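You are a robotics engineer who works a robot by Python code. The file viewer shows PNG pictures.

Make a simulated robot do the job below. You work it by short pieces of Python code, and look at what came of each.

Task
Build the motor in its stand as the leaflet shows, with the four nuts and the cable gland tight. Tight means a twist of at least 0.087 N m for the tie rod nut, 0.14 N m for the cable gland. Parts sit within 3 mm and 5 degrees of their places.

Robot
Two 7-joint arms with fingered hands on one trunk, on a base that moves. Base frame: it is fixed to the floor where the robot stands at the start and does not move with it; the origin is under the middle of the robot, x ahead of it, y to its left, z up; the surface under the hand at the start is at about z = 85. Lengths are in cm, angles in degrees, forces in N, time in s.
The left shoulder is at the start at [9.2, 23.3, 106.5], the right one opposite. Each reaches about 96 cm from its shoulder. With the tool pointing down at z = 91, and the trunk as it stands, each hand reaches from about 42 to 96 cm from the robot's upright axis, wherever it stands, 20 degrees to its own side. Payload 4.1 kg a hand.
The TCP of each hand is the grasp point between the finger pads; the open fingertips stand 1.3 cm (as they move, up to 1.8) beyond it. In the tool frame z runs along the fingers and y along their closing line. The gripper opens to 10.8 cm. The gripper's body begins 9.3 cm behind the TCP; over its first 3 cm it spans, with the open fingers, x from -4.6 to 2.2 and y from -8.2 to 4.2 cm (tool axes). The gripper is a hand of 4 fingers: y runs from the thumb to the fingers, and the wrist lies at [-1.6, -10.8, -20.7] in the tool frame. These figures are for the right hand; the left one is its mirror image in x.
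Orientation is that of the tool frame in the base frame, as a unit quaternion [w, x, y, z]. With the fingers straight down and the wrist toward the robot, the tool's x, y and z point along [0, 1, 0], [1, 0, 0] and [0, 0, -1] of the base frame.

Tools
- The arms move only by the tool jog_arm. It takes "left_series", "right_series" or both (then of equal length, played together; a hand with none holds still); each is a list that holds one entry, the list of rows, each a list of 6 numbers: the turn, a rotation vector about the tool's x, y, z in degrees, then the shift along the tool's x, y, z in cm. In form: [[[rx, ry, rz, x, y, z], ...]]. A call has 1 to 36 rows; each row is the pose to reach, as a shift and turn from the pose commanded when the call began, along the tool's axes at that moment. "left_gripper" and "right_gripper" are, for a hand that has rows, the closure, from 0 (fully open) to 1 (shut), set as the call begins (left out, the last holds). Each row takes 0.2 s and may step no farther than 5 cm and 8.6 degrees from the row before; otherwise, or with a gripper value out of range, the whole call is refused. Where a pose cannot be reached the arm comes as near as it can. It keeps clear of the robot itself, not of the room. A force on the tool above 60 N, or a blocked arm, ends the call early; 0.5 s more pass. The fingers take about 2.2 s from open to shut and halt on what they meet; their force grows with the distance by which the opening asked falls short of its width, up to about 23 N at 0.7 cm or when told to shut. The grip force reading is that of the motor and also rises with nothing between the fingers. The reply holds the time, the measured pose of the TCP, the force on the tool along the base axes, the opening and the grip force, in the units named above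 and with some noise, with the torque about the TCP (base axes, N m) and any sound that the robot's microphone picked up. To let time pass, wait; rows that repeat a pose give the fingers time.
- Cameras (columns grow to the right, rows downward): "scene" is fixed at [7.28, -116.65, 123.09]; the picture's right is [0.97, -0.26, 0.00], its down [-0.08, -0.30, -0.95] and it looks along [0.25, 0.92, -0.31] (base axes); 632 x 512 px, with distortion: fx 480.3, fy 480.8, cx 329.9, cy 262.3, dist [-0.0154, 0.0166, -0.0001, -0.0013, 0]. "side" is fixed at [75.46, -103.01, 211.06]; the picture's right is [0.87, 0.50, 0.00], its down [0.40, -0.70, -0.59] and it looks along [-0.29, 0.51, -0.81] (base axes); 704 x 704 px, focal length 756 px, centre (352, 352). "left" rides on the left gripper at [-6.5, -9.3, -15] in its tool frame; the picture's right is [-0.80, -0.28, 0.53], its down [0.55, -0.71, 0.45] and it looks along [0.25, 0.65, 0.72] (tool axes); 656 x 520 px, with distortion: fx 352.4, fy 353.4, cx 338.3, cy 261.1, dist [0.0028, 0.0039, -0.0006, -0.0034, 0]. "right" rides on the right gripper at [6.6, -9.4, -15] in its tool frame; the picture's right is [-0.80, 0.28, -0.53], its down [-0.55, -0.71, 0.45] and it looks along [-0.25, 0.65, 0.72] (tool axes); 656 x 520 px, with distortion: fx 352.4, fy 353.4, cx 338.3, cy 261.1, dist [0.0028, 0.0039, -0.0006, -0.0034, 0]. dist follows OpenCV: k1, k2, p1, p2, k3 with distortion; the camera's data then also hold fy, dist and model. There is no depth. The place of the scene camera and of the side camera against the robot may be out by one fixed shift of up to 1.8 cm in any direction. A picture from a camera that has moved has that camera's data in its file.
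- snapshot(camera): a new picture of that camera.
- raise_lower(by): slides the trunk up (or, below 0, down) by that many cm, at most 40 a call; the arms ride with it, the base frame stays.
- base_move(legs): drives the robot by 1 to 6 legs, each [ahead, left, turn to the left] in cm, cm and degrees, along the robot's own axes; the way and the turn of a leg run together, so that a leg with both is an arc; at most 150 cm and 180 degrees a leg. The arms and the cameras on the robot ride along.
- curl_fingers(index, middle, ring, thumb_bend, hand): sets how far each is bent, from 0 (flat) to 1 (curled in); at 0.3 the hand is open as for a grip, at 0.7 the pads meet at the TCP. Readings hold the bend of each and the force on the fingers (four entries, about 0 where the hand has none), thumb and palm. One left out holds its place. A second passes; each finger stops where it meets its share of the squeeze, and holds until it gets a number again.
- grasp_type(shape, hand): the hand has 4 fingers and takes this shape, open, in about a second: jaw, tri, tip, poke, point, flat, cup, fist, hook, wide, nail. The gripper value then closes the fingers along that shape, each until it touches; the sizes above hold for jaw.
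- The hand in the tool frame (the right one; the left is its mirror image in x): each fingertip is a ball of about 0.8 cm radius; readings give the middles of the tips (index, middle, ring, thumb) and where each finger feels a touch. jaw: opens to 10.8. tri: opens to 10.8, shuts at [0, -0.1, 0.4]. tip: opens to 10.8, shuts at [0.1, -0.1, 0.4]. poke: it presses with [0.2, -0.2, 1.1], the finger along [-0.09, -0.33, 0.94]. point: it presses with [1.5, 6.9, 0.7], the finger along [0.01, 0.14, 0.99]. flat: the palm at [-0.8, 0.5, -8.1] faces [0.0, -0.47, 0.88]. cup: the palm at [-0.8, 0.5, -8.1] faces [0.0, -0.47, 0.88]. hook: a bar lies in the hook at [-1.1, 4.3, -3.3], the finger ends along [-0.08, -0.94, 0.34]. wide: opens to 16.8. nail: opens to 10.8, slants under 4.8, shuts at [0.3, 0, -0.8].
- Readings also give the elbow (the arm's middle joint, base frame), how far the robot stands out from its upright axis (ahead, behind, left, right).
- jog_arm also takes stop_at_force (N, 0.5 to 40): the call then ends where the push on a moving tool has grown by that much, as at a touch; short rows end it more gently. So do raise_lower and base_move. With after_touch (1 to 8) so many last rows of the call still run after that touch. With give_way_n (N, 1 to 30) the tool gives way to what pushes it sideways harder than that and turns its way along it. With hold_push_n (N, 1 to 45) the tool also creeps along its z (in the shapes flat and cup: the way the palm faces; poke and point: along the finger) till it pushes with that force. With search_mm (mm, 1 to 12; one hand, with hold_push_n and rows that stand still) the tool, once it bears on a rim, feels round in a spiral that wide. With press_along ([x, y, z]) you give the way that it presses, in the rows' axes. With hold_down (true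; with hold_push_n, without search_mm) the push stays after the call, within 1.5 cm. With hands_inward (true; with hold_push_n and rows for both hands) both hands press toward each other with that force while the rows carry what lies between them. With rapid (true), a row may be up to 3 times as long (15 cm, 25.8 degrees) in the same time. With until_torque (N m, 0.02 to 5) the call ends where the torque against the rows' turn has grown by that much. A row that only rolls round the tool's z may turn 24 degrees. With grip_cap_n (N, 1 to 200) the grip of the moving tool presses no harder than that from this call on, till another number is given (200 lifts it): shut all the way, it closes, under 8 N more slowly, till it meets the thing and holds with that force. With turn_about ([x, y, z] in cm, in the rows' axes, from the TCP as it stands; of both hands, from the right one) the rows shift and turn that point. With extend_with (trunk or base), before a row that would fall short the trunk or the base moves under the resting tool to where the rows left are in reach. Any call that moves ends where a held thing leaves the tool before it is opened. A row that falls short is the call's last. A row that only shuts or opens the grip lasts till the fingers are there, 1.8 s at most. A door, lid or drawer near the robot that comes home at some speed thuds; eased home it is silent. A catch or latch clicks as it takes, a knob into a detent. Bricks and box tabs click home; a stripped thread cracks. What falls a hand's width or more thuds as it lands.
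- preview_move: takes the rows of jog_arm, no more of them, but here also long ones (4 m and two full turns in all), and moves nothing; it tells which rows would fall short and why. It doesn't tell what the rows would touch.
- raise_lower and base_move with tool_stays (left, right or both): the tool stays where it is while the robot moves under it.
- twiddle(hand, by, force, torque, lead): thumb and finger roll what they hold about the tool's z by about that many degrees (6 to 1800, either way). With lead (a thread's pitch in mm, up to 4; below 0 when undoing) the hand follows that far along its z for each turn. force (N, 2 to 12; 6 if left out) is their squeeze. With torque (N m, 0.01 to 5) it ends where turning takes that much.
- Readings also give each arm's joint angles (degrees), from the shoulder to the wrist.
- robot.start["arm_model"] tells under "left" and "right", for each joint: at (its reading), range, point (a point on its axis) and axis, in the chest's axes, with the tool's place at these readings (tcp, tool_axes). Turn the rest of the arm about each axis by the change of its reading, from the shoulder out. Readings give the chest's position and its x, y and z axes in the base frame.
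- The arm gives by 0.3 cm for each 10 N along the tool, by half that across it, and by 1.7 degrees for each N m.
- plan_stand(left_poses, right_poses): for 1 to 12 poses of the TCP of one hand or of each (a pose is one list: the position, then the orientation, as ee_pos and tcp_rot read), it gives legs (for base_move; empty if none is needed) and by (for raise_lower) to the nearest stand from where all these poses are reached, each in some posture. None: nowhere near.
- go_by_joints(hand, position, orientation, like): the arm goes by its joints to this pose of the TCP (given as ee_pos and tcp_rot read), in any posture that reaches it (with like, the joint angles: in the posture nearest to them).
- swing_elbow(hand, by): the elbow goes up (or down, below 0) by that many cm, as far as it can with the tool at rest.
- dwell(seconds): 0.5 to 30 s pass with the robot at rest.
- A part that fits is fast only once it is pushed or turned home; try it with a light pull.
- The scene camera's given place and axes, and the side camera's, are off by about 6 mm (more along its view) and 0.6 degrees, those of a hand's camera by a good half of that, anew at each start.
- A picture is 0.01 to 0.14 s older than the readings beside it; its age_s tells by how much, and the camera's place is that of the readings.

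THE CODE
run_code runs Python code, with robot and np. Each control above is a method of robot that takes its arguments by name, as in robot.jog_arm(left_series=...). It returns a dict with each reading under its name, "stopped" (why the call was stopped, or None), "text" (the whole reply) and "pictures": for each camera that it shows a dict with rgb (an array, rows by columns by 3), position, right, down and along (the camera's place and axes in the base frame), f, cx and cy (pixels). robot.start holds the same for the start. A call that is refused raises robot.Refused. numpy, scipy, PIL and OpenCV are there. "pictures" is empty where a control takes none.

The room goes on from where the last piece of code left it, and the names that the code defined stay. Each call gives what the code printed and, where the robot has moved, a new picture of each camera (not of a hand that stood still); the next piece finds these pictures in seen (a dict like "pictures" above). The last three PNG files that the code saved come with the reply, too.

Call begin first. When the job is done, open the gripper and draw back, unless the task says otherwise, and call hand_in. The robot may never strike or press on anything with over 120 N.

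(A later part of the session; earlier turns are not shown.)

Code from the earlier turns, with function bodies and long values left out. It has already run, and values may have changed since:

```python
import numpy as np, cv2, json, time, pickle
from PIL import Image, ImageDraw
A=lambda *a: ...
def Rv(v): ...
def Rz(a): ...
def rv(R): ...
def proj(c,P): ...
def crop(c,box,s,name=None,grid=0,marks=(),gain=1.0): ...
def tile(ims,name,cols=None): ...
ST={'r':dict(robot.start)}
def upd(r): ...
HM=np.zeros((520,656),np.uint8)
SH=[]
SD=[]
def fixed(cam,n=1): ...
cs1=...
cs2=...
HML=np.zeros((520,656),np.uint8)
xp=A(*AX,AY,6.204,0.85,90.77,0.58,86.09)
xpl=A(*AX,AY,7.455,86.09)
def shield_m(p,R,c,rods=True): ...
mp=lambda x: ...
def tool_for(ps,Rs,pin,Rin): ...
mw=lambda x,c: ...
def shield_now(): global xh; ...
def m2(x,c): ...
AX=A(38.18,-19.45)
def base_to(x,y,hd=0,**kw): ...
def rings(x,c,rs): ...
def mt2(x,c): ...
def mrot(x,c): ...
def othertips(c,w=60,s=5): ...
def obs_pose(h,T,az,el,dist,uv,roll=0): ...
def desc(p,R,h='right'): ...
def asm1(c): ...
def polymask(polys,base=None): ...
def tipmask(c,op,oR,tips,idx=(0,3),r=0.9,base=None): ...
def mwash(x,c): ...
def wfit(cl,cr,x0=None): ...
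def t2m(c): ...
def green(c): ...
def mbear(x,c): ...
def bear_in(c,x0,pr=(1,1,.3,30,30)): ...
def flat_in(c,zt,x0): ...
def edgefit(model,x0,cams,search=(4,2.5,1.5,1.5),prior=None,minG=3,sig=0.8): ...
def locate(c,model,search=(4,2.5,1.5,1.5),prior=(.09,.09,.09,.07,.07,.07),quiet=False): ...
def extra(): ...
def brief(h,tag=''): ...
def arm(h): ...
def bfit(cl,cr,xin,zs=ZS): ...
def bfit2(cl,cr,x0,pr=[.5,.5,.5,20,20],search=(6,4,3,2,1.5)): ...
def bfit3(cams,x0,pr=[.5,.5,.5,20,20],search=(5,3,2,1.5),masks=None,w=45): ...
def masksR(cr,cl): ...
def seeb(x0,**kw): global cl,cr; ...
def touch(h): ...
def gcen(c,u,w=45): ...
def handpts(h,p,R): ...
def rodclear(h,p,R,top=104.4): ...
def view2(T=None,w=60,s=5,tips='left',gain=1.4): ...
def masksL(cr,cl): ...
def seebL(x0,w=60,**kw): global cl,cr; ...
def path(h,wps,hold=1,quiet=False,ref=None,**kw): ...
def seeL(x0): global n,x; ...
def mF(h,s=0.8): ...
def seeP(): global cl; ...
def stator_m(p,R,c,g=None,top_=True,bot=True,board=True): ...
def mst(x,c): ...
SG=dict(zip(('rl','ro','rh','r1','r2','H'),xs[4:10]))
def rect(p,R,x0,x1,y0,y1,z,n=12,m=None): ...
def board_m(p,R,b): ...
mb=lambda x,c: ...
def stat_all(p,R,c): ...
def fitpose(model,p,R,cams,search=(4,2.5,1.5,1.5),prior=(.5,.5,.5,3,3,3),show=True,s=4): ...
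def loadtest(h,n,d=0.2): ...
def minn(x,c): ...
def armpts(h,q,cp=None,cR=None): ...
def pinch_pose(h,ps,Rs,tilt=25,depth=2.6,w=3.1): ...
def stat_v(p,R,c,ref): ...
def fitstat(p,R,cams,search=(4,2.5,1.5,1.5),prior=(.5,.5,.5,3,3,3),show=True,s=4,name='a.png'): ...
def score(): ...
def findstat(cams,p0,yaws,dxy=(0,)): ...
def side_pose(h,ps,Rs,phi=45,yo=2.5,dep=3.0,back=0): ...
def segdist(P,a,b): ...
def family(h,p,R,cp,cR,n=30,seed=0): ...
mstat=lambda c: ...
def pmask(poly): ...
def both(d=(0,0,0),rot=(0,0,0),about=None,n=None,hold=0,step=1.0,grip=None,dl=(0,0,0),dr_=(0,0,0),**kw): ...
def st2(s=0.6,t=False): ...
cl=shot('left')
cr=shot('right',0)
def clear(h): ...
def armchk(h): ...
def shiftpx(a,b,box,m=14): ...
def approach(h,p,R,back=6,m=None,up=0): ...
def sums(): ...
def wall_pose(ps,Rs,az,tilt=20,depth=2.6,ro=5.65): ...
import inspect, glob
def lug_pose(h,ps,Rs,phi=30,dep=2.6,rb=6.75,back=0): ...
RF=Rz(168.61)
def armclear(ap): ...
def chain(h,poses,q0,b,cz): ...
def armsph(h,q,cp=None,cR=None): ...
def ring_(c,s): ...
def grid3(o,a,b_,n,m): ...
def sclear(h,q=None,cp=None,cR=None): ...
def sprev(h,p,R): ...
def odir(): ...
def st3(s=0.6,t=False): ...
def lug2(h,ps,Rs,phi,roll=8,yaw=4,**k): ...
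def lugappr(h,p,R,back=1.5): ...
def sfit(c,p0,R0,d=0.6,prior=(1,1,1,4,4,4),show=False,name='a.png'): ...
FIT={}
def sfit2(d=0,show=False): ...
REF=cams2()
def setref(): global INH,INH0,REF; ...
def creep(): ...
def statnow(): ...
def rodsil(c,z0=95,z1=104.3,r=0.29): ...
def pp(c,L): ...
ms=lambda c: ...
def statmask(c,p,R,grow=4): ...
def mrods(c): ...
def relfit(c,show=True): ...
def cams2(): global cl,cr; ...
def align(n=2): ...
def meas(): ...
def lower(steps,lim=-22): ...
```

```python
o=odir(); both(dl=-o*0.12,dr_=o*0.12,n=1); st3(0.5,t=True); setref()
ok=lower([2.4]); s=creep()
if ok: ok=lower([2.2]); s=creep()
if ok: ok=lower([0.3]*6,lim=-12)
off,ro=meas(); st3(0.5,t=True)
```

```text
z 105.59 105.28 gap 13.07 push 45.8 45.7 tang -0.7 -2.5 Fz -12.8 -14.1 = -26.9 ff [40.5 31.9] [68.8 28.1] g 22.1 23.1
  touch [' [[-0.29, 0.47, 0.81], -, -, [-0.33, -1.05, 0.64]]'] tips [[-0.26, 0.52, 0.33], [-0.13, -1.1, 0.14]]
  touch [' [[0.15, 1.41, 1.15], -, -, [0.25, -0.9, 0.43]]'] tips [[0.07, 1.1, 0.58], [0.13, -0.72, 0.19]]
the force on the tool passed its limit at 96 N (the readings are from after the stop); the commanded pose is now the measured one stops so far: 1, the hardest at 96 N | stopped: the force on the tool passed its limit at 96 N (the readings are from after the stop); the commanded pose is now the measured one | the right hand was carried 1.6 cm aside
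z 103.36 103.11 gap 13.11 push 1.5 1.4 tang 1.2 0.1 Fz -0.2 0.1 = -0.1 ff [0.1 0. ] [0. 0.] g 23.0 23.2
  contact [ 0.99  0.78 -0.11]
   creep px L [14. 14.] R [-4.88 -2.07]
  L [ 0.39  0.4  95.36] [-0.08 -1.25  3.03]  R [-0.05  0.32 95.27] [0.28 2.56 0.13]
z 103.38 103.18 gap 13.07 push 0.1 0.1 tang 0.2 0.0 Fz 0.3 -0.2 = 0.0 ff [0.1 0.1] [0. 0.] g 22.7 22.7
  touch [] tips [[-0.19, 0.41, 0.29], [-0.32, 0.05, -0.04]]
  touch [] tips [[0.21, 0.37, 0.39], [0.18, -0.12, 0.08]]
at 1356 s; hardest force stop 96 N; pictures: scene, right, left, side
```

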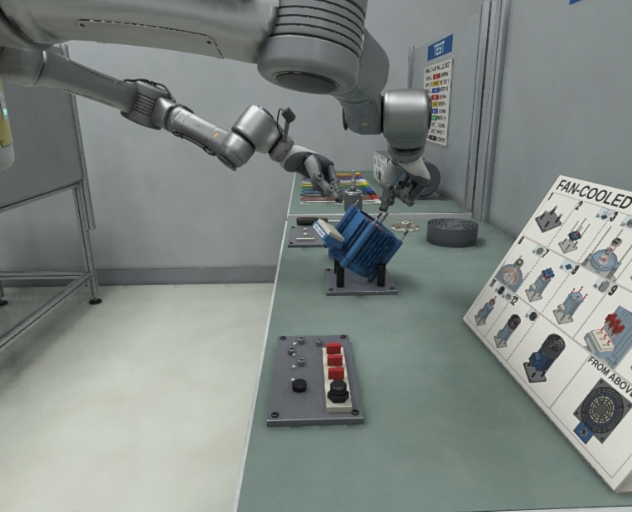

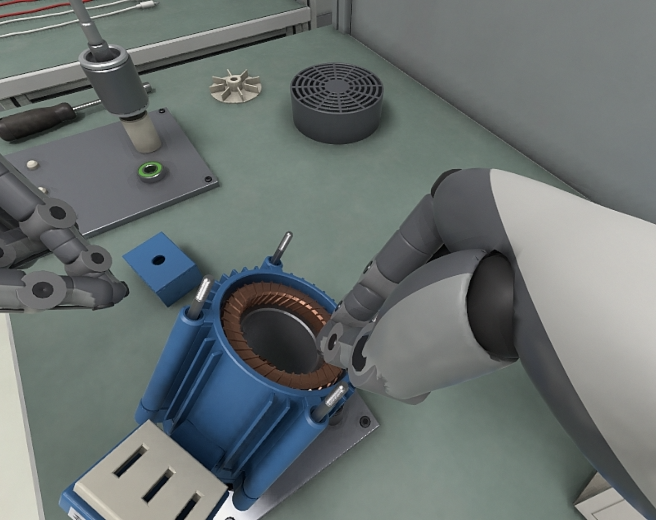

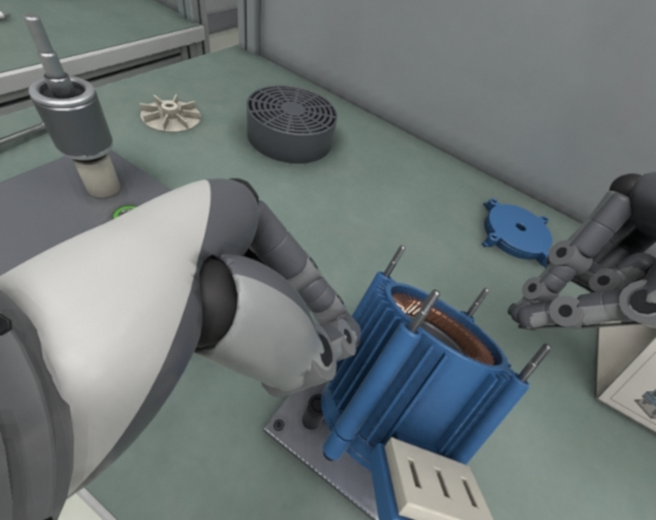

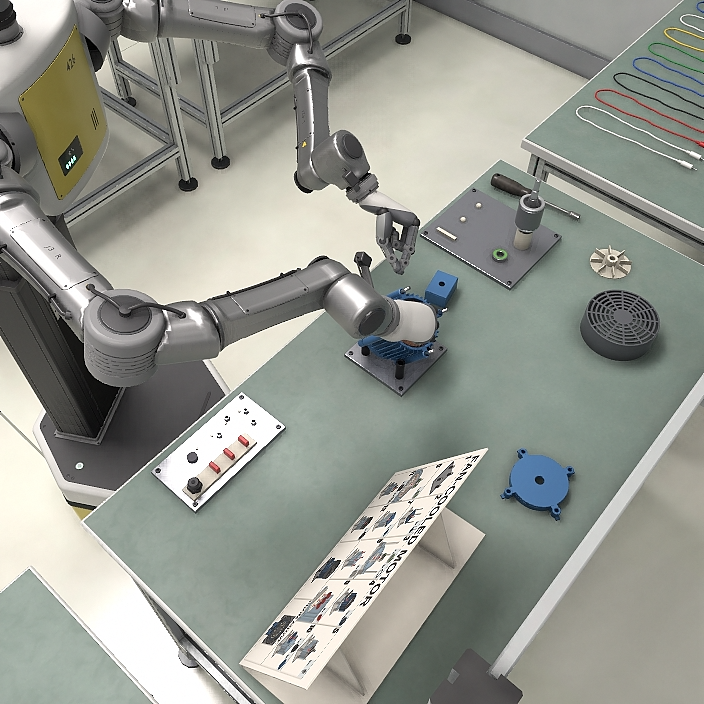

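```python
CRASH=[dict(seen[k]) for k in ('left','right','scene','side')]
upd(robot.raise_lower(by=9,stop_at_force=5)); print(extra()); brief('left'); brief('right')
cs=fixed('scene',4); cd=fixed('side',4)
crop(cs,(300,180,420,305),9,'a.png',gain=1.5); crop(cd,(330,270,470,400),8,'b.png',gain=1.4)
```

```text
stops so far: 1, the hardest at 96 N
[l] t=1363 p=[ 34.57 -13.57 112.41] yaw=37.4 tilt=43.2 F=[ 0.   0.3 -0.2] T=[ 0.02 -0.02  0.  ] w=0.04 g=23.3 ff=[0.1, 0.0, 0.1, 0.0, 0.0, 0.1]  stops so far: 1, the hardest at 96 N
[r] t=1363 p=[ 41.8  -24.56 112.17] yaw=27.7 tilt=31.0 F=[-0.5 -0.2  0.6] T=[ 0.01  0.03 -0.03] w=0.0 g=23.4 ff=[0.0, 0.0, 0.0, 0.0, 0.1, 0.0]  stops so far: 1, the hardest at 96 N
at 1363 s; pictures: scene, right, left, side, a.png, b.png
```

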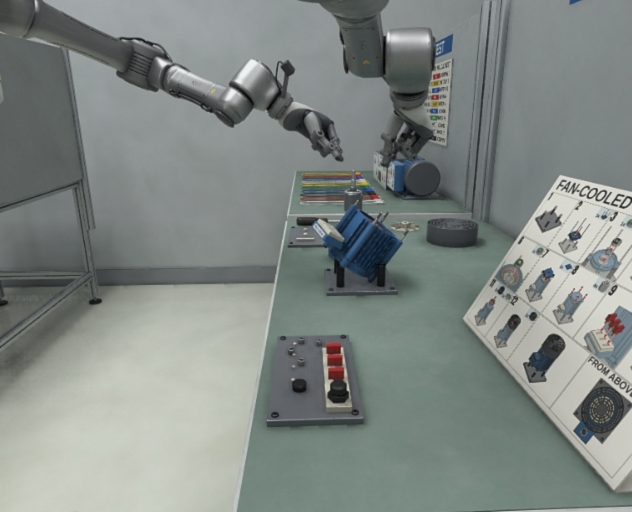

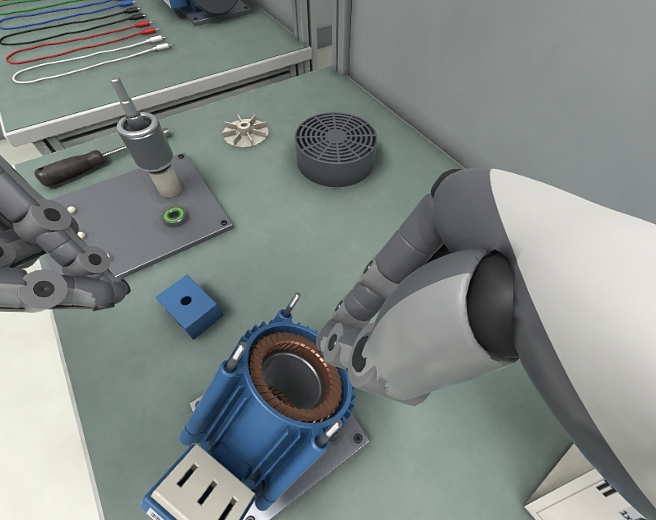

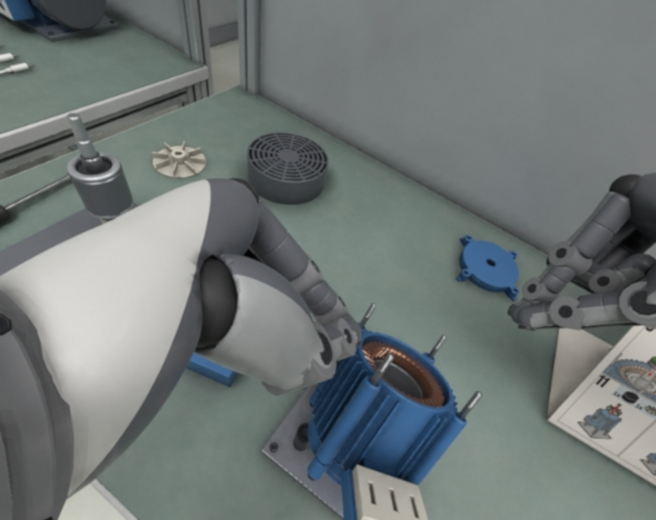

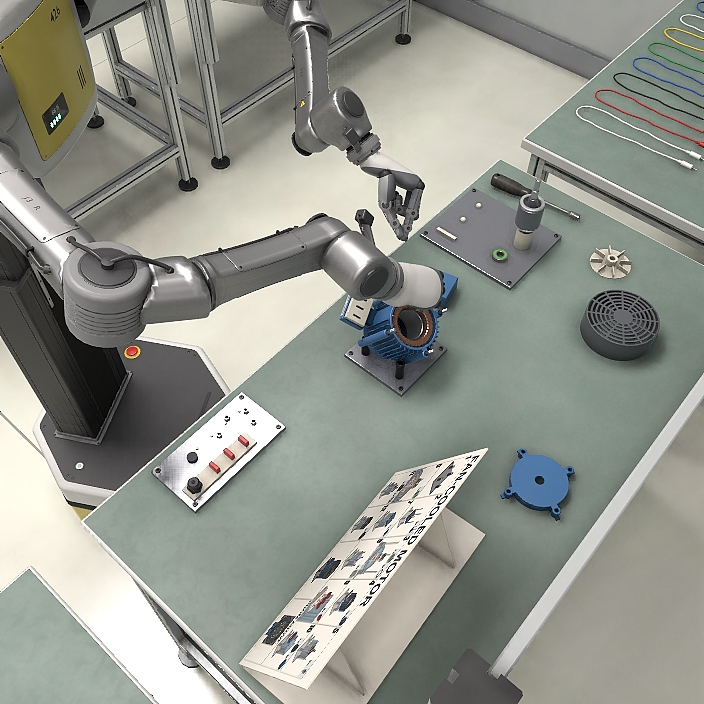

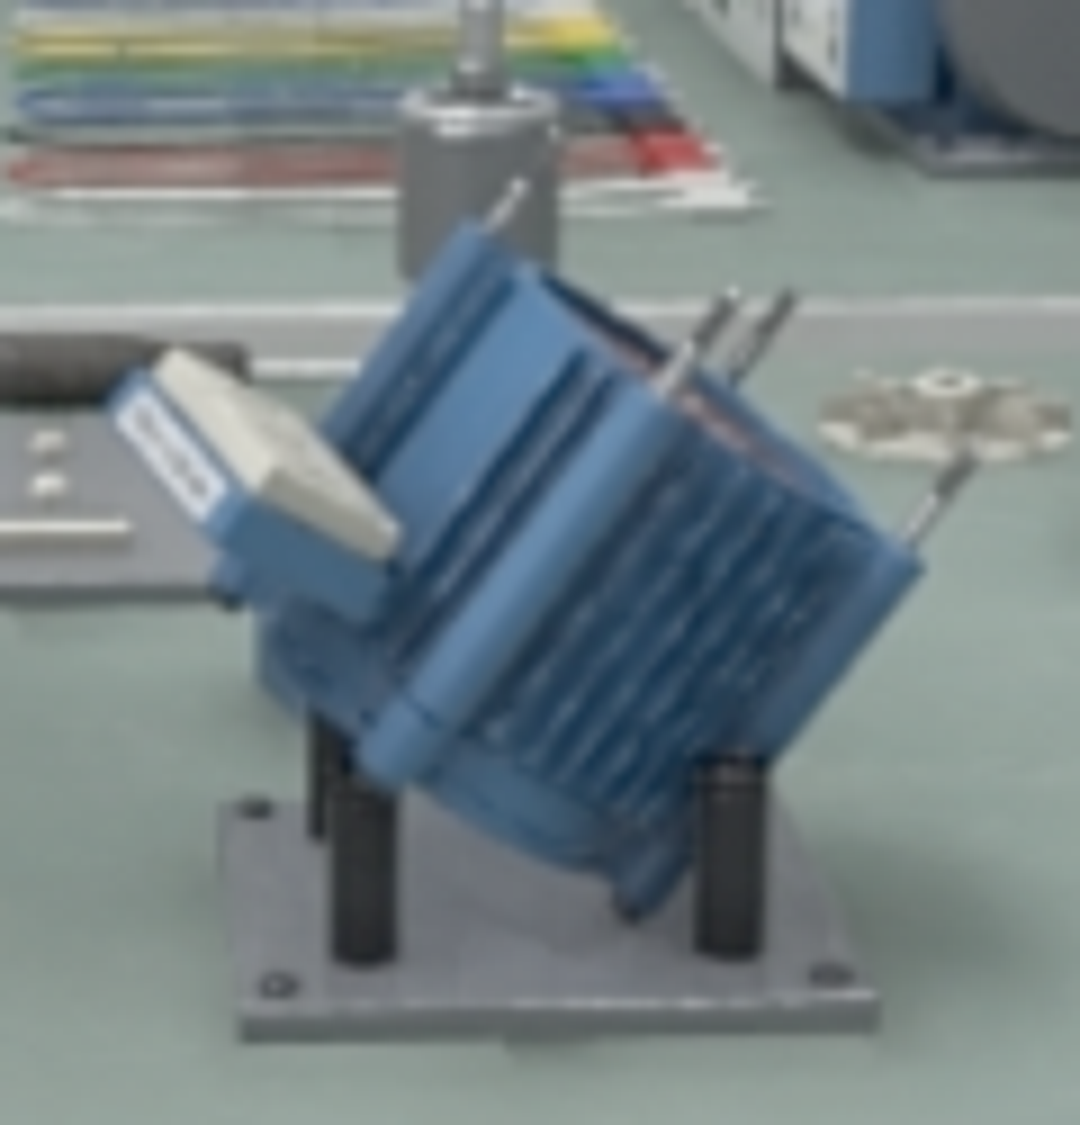

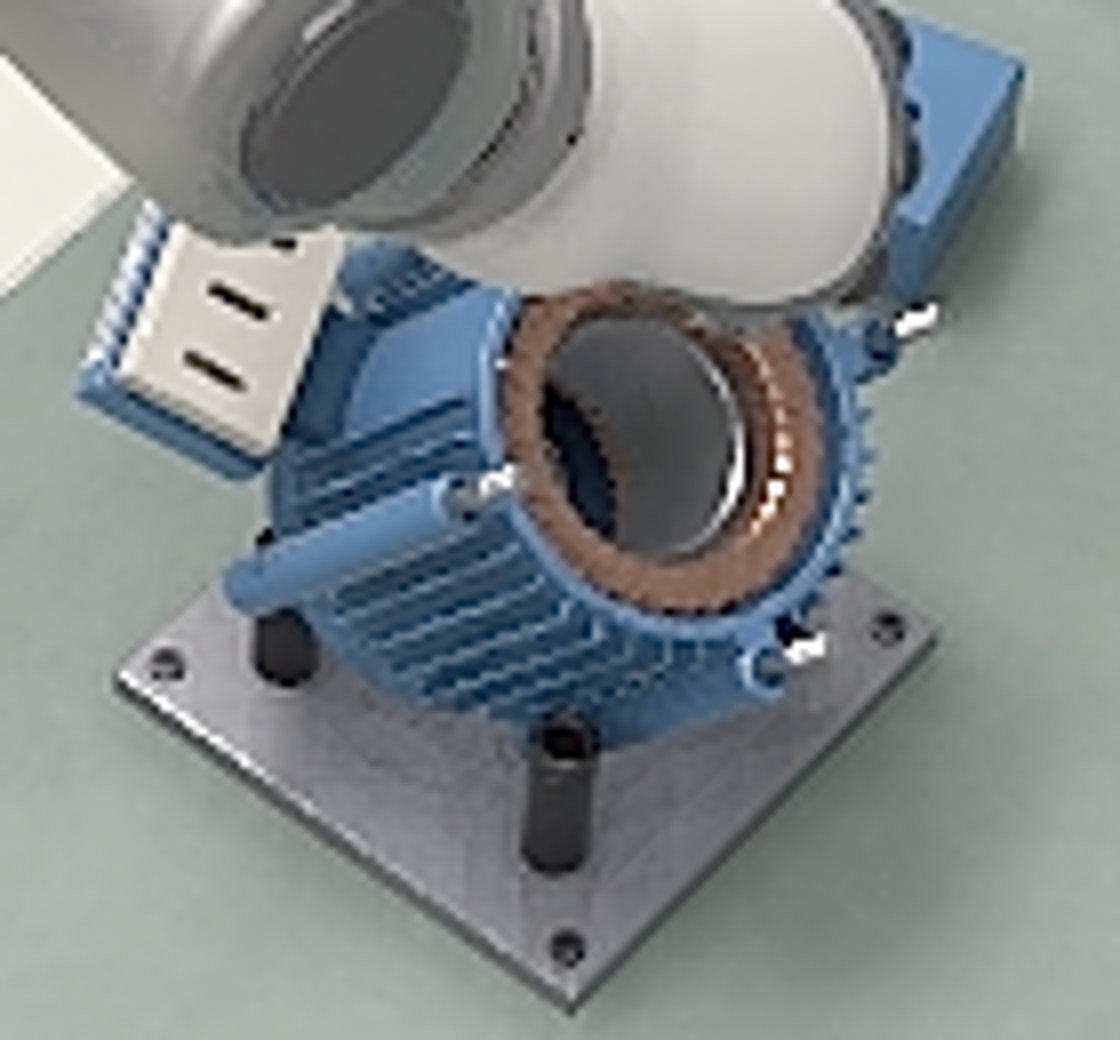

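```python
from scipy.optimize import least_squares
LUG={k:Rz(a)@A(6.19,0,0) for k,a in (('D',-45),('A',45),('B',135),('C',225))}
obs=[(cd,(387.3,331.6),'A'),(cd,(425.5,353),'B'),(cd,(439.5,312),'C'),(cs,(352.8,205),'D'),(cs,(372.8,222.8),'A'),(cs,(399.5,240.6),'B'),(cs,(381,222.3),'C')]
def f(x): return np.concatenate([proj(c,x[:3]+Rv(x[3:])@RF@(LUG[k]+A(0,0,8.73)))-A(uv) for c,uv,k in obs])
s=least_squares(f,A(38,-19,92,20,30,10)); print(s.x,np.abs(s.fun).max())
PA,RA=s.x[:3],Rv(s.x[3:])@RF
cams2(); cl['mask']=HML; cr['mask']=HM
for c in (cl,cr): FIT[c['hand']]=sfit(c,PA,RA,show=True,name=c['hand']+'.png')
PA,RA=FIT['right']; print('axis',RA[:,2],'tilt',np.degrees(np.arccos(RA[2,2])),'az',np.degrees(np.arctan2(RA[1,2],RA[0,2])))
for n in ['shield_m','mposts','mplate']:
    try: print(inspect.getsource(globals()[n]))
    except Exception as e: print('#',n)
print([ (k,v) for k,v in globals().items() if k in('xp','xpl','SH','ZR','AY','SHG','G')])
```

```text
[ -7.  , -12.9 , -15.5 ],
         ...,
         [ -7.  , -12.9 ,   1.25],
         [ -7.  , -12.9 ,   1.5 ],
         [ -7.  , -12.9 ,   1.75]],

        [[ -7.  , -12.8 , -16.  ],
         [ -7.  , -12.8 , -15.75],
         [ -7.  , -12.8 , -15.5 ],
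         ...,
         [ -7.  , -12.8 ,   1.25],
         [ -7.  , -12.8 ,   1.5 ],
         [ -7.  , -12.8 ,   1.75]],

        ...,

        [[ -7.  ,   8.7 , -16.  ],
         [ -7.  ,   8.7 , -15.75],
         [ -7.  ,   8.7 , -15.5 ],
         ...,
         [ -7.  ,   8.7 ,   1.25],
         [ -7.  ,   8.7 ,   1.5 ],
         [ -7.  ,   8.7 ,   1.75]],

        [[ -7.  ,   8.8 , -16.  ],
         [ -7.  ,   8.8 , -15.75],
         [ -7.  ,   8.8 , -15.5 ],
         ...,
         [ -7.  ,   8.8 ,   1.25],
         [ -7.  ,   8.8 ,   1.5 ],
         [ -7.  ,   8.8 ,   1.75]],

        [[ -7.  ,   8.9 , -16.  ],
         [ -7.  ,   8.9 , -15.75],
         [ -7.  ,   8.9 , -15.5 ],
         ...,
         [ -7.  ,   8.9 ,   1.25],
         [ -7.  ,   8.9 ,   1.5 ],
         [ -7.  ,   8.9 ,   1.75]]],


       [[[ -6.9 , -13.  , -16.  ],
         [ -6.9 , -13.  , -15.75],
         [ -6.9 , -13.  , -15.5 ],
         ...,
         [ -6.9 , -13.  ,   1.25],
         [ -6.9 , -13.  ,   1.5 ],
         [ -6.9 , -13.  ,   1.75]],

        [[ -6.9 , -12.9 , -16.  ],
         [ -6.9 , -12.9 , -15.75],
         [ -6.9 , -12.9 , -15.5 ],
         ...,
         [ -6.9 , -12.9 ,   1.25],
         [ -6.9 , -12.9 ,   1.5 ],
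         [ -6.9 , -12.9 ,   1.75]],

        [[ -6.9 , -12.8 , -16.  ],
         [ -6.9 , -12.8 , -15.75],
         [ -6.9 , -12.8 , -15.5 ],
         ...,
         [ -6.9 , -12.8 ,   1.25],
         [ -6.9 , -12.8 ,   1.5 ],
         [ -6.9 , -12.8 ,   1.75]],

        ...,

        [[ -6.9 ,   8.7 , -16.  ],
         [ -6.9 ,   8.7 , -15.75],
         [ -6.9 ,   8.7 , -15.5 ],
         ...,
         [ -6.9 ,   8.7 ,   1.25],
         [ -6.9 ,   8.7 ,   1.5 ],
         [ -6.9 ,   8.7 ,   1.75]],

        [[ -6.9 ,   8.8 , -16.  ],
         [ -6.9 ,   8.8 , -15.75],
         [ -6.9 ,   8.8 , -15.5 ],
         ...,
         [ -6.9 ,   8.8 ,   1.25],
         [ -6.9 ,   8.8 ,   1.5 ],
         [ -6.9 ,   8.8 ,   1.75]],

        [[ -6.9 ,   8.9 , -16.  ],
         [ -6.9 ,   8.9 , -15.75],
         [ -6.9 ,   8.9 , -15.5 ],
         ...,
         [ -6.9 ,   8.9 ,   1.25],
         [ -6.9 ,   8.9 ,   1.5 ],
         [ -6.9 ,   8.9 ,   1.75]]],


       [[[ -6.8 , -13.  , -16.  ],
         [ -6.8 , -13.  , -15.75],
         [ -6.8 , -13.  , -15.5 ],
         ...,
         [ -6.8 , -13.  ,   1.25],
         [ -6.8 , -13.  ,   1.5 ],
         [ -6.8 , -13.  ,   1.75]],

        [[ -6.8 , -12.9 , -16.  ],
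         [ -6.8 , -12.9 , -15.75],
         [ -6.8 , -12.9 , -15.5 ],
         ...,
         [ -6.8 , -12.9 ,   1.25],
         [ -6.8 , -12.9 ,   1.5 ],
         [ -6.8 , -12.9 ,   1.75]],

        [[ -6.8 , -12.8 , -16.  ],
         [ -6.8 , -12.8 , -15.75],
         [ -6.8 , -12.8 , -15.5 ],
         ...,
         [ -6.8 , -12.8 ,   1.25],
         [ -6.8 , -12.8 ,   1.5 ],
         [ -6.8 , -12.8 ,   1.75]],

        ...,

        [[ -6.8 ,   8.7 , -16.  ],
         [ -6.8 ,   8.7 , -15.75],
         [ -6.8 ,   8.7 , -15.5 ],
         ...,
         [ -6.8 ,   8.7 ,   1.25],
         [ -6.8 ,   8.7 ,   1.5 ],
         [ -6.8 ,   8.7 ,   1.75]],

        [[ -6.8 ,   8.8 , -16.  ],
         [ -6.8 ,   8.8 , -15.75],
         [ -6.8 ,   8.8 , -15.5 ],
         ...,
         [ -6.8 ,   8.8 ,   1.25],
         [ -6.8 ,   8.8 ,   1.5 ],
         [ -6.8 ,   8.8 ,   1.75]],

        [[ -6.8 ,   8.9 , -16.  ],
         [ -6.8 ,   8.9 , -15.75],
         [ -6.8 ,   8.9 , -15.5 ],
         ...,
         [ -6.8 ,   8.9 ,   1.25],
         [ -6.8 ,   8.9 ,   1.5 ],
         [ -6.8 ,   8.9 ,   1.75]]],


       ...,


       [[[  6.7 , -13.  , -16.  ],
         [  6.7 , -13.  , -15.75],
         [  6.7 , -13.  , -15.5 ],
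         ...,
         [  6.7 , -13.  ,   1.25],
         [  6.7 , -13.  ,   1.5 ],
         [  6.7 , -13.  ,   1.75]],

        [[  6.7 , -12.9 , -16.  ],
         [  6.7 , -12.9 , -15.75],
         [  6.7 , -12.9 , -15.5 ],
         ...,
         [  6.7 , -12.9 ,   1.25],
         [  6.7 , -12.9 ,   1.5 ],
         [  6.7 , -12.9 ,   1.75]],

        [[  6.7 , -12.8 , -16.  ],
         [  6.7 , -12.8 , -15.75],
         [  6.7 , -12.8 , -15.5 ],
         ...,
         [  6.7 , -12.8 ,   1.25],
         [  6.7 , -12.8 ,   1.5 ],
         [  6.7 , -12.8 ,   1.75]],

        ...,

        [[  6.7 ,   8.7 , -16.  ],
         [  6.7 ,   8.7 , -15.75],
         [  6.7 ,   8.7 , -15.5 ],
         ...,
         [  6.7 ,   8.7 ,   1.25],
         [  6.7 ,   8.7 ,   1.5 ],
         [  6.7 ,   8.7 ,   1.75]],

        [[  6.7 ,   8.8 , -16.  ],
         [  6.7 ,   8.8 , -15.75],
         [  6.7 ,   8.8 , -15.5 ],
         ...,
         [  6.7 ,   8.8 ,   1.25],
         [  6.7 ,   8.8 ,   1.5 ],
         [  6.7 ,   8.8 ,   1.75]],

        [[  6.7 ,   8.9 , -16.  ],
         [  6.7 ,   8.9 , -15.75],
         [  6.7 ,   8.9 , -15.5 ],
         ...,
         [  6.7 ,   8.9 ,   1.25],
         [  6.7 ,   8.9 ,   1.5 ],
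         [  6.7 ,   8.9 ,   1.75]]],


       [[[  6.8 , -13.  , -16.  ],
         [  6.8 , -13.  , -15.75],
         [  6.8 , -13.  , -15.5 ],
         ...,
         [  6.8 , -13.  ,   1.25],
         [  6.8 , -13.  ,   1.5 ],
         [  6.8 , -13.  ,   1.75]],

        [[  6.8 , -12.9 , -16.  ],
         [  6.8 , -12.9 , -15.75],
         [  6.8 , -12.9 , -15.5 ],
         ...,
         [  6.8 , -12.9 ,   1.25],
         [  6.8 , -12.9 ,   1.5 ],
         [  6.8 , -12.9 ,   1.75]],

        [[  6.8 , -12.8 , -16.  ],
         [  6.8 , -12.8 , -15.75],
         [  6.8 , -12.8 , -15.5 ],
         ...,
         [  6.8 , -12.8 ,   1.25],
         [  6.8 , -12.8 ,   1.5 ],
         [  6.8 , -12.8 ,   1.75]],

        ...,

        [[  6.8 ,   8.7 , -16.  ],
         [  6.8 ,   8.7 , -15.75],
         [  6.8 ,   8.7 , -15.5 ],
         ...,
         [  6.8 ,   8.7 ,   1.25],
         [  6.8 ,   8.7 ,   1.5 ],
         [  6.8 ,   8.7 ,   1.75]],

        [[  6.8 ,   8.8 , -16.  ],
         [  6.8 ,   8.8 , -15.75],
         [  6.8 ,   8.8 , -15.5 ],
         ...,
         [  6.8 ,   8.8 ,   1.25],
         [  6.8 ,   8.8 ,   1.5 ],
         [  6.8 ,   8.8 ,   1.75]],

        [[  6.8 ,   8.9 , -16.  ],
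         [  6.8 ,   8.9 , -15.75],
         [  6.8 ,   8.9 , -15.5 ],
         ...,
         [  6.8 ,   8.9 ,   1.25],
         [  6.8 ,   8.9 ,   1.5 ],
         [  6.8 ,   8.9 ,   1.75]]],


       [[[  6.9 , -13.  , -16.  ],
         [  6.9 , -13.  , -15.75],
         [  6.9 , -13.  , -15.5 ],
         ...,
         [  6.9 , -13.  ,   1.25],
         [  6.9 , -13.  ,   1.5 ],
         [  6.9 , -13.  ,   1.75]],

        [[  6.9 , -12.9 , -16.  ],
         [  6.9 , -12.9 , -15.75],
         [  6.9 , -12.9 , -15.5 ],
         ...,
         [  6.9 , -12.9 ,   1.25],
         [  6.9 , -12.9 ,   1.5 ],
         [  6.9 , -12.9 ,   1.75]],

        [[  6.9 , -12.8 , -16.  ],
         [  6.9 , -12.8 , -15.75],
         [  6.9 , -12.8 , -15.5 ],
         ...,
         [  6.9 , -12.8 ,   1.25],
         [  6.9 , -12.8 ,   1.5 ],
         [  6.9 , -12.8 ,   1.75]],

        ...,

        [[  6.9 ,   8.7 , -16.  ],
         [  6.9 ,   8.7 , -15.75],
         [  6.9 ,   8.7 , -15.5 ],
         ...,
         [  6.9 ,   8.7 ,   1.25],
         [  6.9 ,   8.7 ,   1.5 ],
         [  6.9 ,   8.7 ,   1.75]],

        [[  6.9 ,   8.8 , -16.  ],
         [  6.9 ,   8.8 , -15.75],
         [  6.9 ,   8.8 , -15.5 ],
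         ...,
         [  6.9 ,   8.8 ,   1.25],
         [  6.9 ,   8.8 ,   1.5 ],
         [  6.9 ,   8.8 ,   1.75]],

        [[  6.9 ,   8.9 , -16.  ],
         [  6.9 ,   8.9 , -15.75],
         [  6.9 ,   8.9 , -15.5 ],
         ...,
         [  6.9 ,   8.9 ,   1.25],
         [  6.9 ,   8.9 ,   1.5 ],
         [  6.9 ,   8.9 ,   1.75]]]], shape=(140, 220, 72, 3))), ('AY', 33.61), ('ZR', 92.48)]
at 1363 s; pictures: left.png, right.png
```

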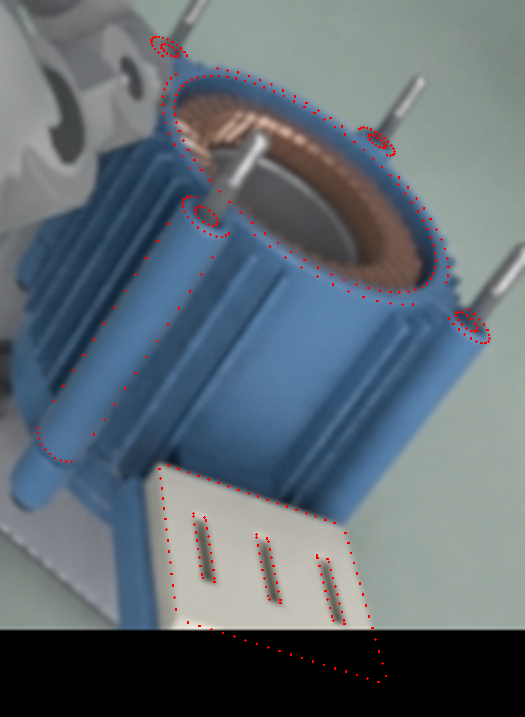

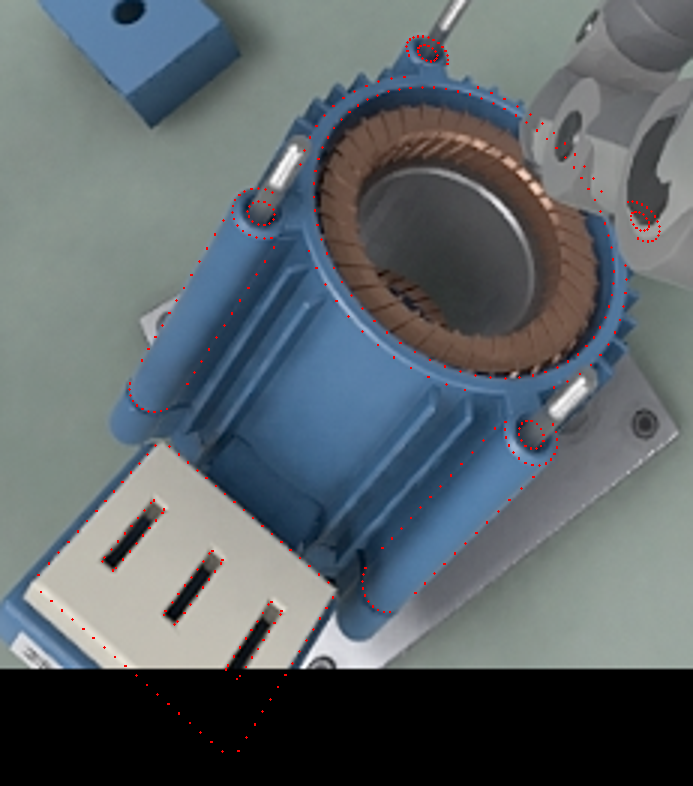

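```python
print(s.x,np.abs(s.fun).max()); 
for h in FIT: print(h,FIT[h][0],rv(FIT[h][1]@RF.T))
print('axis',RA[:,2],'tilt',np.degrees(np.arccos(RA[2,2])),'az',np.degrees(np.arctan2(RA[1,2],RA[0,2])))
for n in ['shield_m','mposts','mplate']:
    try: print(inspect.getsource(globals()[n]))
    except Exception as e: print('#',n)
print(xp,xpl)
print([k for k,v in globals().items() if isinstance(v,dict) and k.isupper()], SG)
POST={k:A(AX[0],AX[1],0)+RF@v for k,v in LUG.items()}
for k in LUG:
    print(k,'post',POST[k][:2],'head',PA+RA@(LUG[k]+A(0,0,-2.3)),'lugtop',PA+RA@(LUG[k]+A(0,0,8.73)))
for k in LUG:
    T=(POST[k]+A(0,0,90.6)-PA)@RA; print('post',k,'top in stator frame',T,'r %.2f az %.0f'%(np.hypot(*T[:2]),np.degrees(np.arctan2(T[1],T[0]))))
```

```text
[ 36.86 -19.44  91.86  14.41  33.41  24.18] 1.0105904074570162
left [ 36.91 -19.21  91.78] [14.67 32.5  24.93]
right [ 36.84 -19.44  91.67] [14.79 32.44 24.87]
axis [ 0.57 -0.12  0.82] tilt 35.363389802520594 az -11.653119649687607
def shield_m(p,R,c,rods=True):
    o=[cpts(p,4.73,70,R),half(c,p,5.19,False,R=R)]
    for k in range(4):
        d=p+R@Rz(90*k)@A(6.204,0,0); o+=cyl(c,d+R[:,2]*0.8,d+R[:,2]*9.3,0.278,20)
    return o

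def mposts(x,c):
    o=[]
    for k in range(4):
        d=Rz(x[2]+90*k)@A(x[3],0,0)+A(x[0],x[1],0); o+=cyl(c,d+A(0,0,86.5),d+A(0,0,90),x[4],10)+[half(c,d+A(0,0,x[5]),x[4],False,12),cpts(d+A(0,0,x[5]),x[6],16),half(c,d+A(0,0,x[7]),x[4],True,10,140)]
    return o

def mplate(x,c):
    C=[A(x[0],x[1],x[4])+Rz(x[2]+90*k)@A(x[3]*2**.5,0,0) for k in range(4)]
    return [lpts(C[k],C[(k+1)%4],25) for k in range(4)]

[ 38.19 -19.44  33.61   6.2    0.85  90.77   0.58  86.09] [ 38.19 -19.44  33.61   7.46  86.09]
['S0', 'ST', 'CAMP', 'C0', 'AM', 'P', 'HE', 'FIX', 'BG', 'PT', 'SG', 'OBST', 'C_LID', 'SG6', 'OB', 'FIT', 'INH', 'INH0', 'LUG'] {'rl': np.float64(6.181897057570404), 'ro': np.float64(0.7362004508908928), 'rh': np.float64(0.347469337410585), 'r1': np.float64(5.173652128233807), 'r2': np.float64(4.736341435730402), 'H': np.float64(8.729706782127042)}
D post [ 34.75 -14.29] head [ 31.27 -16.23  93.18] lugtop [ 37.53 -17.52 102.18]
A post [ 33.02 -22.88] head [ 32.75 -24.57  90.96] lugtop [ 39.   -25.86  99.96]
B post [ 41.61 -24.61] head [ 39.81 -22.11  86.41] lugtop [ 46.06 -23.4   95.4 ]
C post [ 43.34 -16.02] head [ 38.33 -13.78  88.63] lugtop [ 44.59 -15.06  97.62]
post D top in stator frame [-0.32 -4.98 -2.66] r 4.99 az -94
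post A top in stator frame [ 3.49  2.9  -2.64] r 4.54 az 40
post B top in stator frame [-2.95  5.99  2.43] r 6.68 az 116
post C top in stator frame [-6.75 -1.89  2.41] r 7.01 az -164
at 1363 s; pictures: none, as the robot has not moved
```

```python
import re
src=''.join(open(f).read() for f in sorted(glob.glob('/workdir/runs/start0/lib*.py')))
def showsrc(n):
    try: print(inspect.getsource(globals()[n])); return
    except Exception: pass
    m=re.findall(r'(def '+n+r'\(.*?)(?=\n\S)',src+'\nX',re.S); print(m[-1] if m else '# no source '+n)
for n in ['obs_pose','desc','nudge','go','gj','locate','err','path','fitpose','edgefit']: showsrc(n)
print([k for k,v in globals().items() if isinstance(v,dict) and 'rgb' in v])
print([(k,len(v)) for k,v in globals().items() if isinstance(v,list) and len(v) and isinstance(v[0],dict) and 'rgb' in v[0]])
```

```text
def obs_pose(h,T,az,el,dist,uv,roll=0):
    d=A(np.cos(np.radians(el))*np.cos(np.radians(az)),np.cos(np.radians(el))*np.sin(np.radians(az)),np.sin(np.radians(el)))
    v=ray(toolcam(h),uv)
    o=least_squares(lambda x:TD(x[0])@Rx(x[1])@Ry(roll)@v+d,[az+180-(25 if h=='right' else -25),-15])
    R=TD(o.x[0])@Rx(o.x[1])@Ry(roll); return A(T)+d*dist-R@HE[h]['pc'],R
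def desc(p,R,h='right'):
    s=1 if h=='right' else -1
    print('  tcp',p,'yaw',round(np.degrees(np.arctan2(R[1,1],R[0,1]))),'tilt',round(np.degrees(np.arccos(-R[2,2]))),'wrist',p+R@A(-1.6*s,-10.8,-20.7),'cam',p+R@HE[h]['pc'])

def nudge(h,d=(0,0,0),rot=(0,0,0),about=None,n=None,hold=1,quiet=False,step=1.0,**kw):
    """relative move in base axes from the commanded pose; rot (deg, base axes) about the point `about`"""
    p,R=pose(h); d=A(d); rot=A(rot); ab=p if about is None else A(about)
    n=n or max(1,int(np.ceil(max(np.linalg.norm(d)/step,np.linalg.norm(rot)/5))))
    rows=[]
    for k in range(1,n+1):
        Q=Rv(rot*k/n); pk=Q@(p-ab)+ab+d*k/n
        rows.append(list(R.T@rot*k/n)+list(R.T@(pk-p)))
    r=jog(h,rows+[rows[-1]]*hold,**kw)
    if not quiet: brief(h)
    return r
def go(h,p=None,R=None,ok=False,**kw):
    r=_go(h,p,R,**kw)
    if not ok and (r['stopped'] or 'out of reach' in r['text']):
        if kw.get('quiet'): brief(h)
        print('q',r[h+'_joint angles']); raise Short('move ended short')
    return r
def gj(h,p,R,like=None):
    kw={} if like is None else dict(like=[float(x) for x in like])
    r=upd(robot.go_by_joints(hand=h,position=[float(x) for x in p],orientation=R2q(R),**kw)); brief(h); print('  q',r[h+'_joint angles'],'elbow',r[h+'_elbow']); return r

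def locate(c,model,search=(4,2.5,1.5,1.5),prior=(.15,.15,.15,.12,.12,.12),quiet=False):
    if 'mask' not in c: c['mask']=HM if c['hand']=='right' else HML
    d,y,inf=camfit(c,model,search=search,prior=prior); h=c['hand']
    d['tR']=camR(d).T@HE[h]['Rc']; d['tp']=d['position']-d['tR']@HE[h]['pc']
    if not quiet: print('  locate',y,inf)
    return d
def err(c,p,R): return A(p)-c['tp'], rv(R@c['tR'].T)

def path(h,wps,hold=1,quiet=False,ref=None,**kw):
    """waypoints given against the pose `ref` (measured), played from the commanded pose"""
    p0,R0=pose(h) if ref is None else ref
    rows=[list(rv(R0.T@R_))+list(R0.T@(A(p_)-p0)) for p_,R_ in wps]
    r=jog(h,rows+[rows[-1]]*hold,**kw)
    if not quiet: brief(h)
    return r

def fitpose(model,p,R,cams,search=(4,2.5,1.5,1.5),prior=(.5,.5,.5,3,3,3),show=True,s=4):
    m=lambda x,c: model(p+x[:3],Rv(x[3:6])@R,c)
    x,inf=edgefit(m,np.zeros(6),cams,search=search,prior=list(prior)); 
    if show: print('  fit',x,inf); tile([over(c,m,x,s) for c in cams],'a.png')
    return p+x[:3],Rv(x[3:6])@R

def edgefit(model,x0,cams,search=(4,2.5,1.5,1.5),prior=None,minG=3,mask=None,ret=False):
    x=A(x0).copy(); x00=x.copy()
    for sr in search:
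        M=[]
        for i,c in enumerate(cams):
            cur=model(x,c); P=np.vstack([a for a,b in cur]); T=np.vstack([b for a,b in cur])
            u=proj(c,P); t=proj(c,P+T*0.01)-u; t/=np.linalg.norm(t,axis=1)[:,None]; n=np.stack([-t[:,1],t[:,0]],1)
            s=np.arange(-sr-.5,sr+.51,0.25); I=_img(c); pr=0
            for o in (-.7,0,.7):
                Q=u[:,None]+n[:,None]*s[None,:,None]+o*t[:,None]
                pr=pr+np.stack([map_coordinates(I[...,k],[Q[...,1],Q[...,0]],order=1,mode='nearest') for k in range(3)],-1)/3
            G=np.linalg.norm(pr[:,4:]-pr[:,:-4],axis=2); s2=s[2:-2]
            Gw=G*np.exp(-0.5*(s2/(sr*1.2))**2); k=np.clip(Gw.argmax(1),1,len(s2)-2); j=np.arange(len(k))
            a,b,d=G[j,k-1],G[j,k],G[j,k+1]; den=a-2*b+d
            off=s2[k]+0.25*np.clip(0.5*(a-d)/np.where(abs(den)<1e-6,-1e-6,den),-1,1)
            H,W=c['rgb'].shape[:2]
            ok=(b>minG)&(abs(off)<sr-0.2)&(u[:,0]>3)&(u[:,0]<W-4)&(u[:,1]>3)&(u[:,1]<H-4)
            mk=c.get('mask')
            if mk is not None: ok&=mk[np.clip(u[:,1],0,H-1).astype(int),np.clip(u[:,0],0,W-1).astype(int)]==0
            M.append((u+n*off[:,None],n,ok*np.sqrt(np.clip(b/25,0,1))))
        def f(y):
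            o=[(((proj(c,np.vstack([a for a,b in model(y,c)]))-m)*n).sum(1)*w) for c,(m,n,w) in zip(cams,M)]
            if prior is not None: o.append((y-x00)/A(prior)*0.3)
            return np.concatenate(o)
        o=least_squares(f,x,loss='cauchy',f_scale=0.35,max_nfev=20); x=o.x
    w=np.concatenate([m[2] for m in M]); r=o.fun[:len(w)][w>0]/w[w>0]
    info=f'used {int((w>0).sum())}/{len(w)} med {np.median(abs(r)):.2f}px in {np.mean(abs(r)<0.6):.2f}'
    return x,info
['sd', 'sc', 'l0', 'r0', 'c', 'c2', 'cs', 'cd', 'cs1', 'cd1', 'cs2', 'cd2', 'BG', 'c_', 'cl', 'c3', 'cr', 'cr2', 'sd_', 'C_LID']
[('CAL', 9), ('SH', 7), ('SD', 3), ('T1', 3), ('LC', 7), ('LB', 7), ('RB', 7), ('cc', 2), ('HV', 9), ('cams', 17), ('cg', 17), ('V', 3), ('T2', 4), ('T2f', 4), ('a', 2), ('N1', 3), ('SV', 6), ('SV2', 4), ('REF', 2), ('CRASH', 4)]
at 1363 s; pictures: none, as the robot has not moved
```

```python
tile([Image.fromarray(c['rgb']).resize((437,346)) for c in SH+SD+[cs1,cs2]],'a.png',cols=4)
crop(CRASH[0],(255,380,385,500),9,'b.png',gain=1.7)
for az,el,dist,uv in [(-11.6,54.6,24,(190,260)),(215,5,27,(150,300)),(200,10,27,(120,330)),(260,10,26,(150,300))]:
    T=PA+RA[:,2]*0.1 if el>30 else A(35.5,-19.4,90.5)
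    print(az,el); desc(*obs_pose('right',T,az,el,dist,uv))
```

```text
-11.6 54.6
  tcp [ 43.18 -12.61  97.52] yaw 160 tilt 5 wrist [ 55.62 -15.39 117.15] cam [ 50.52 -22.25 111.32]
215 5
  tcp [ 31.61 -32.27  94.02] yaw 29 tilt 63 wrist [ 11.98 -45.02  93.9 ] cam [ 13.47 -34.83  92.85]
200 10
  tcp [ 28.66 -30.98  96.42] yaw 13 tilt 63 wrist [  6.3  -37.89  96.21] cam [ 10.51 -28.49  95.19]
260 10
  tcp [ 42.1  -29.96  94.68] yaw 74 tilt 58 wrist [ 37.23 -52.77  96.61] cam [ 31.05 -44.62  95.01]
at 1363 s; pictures: a.png, b.png
```

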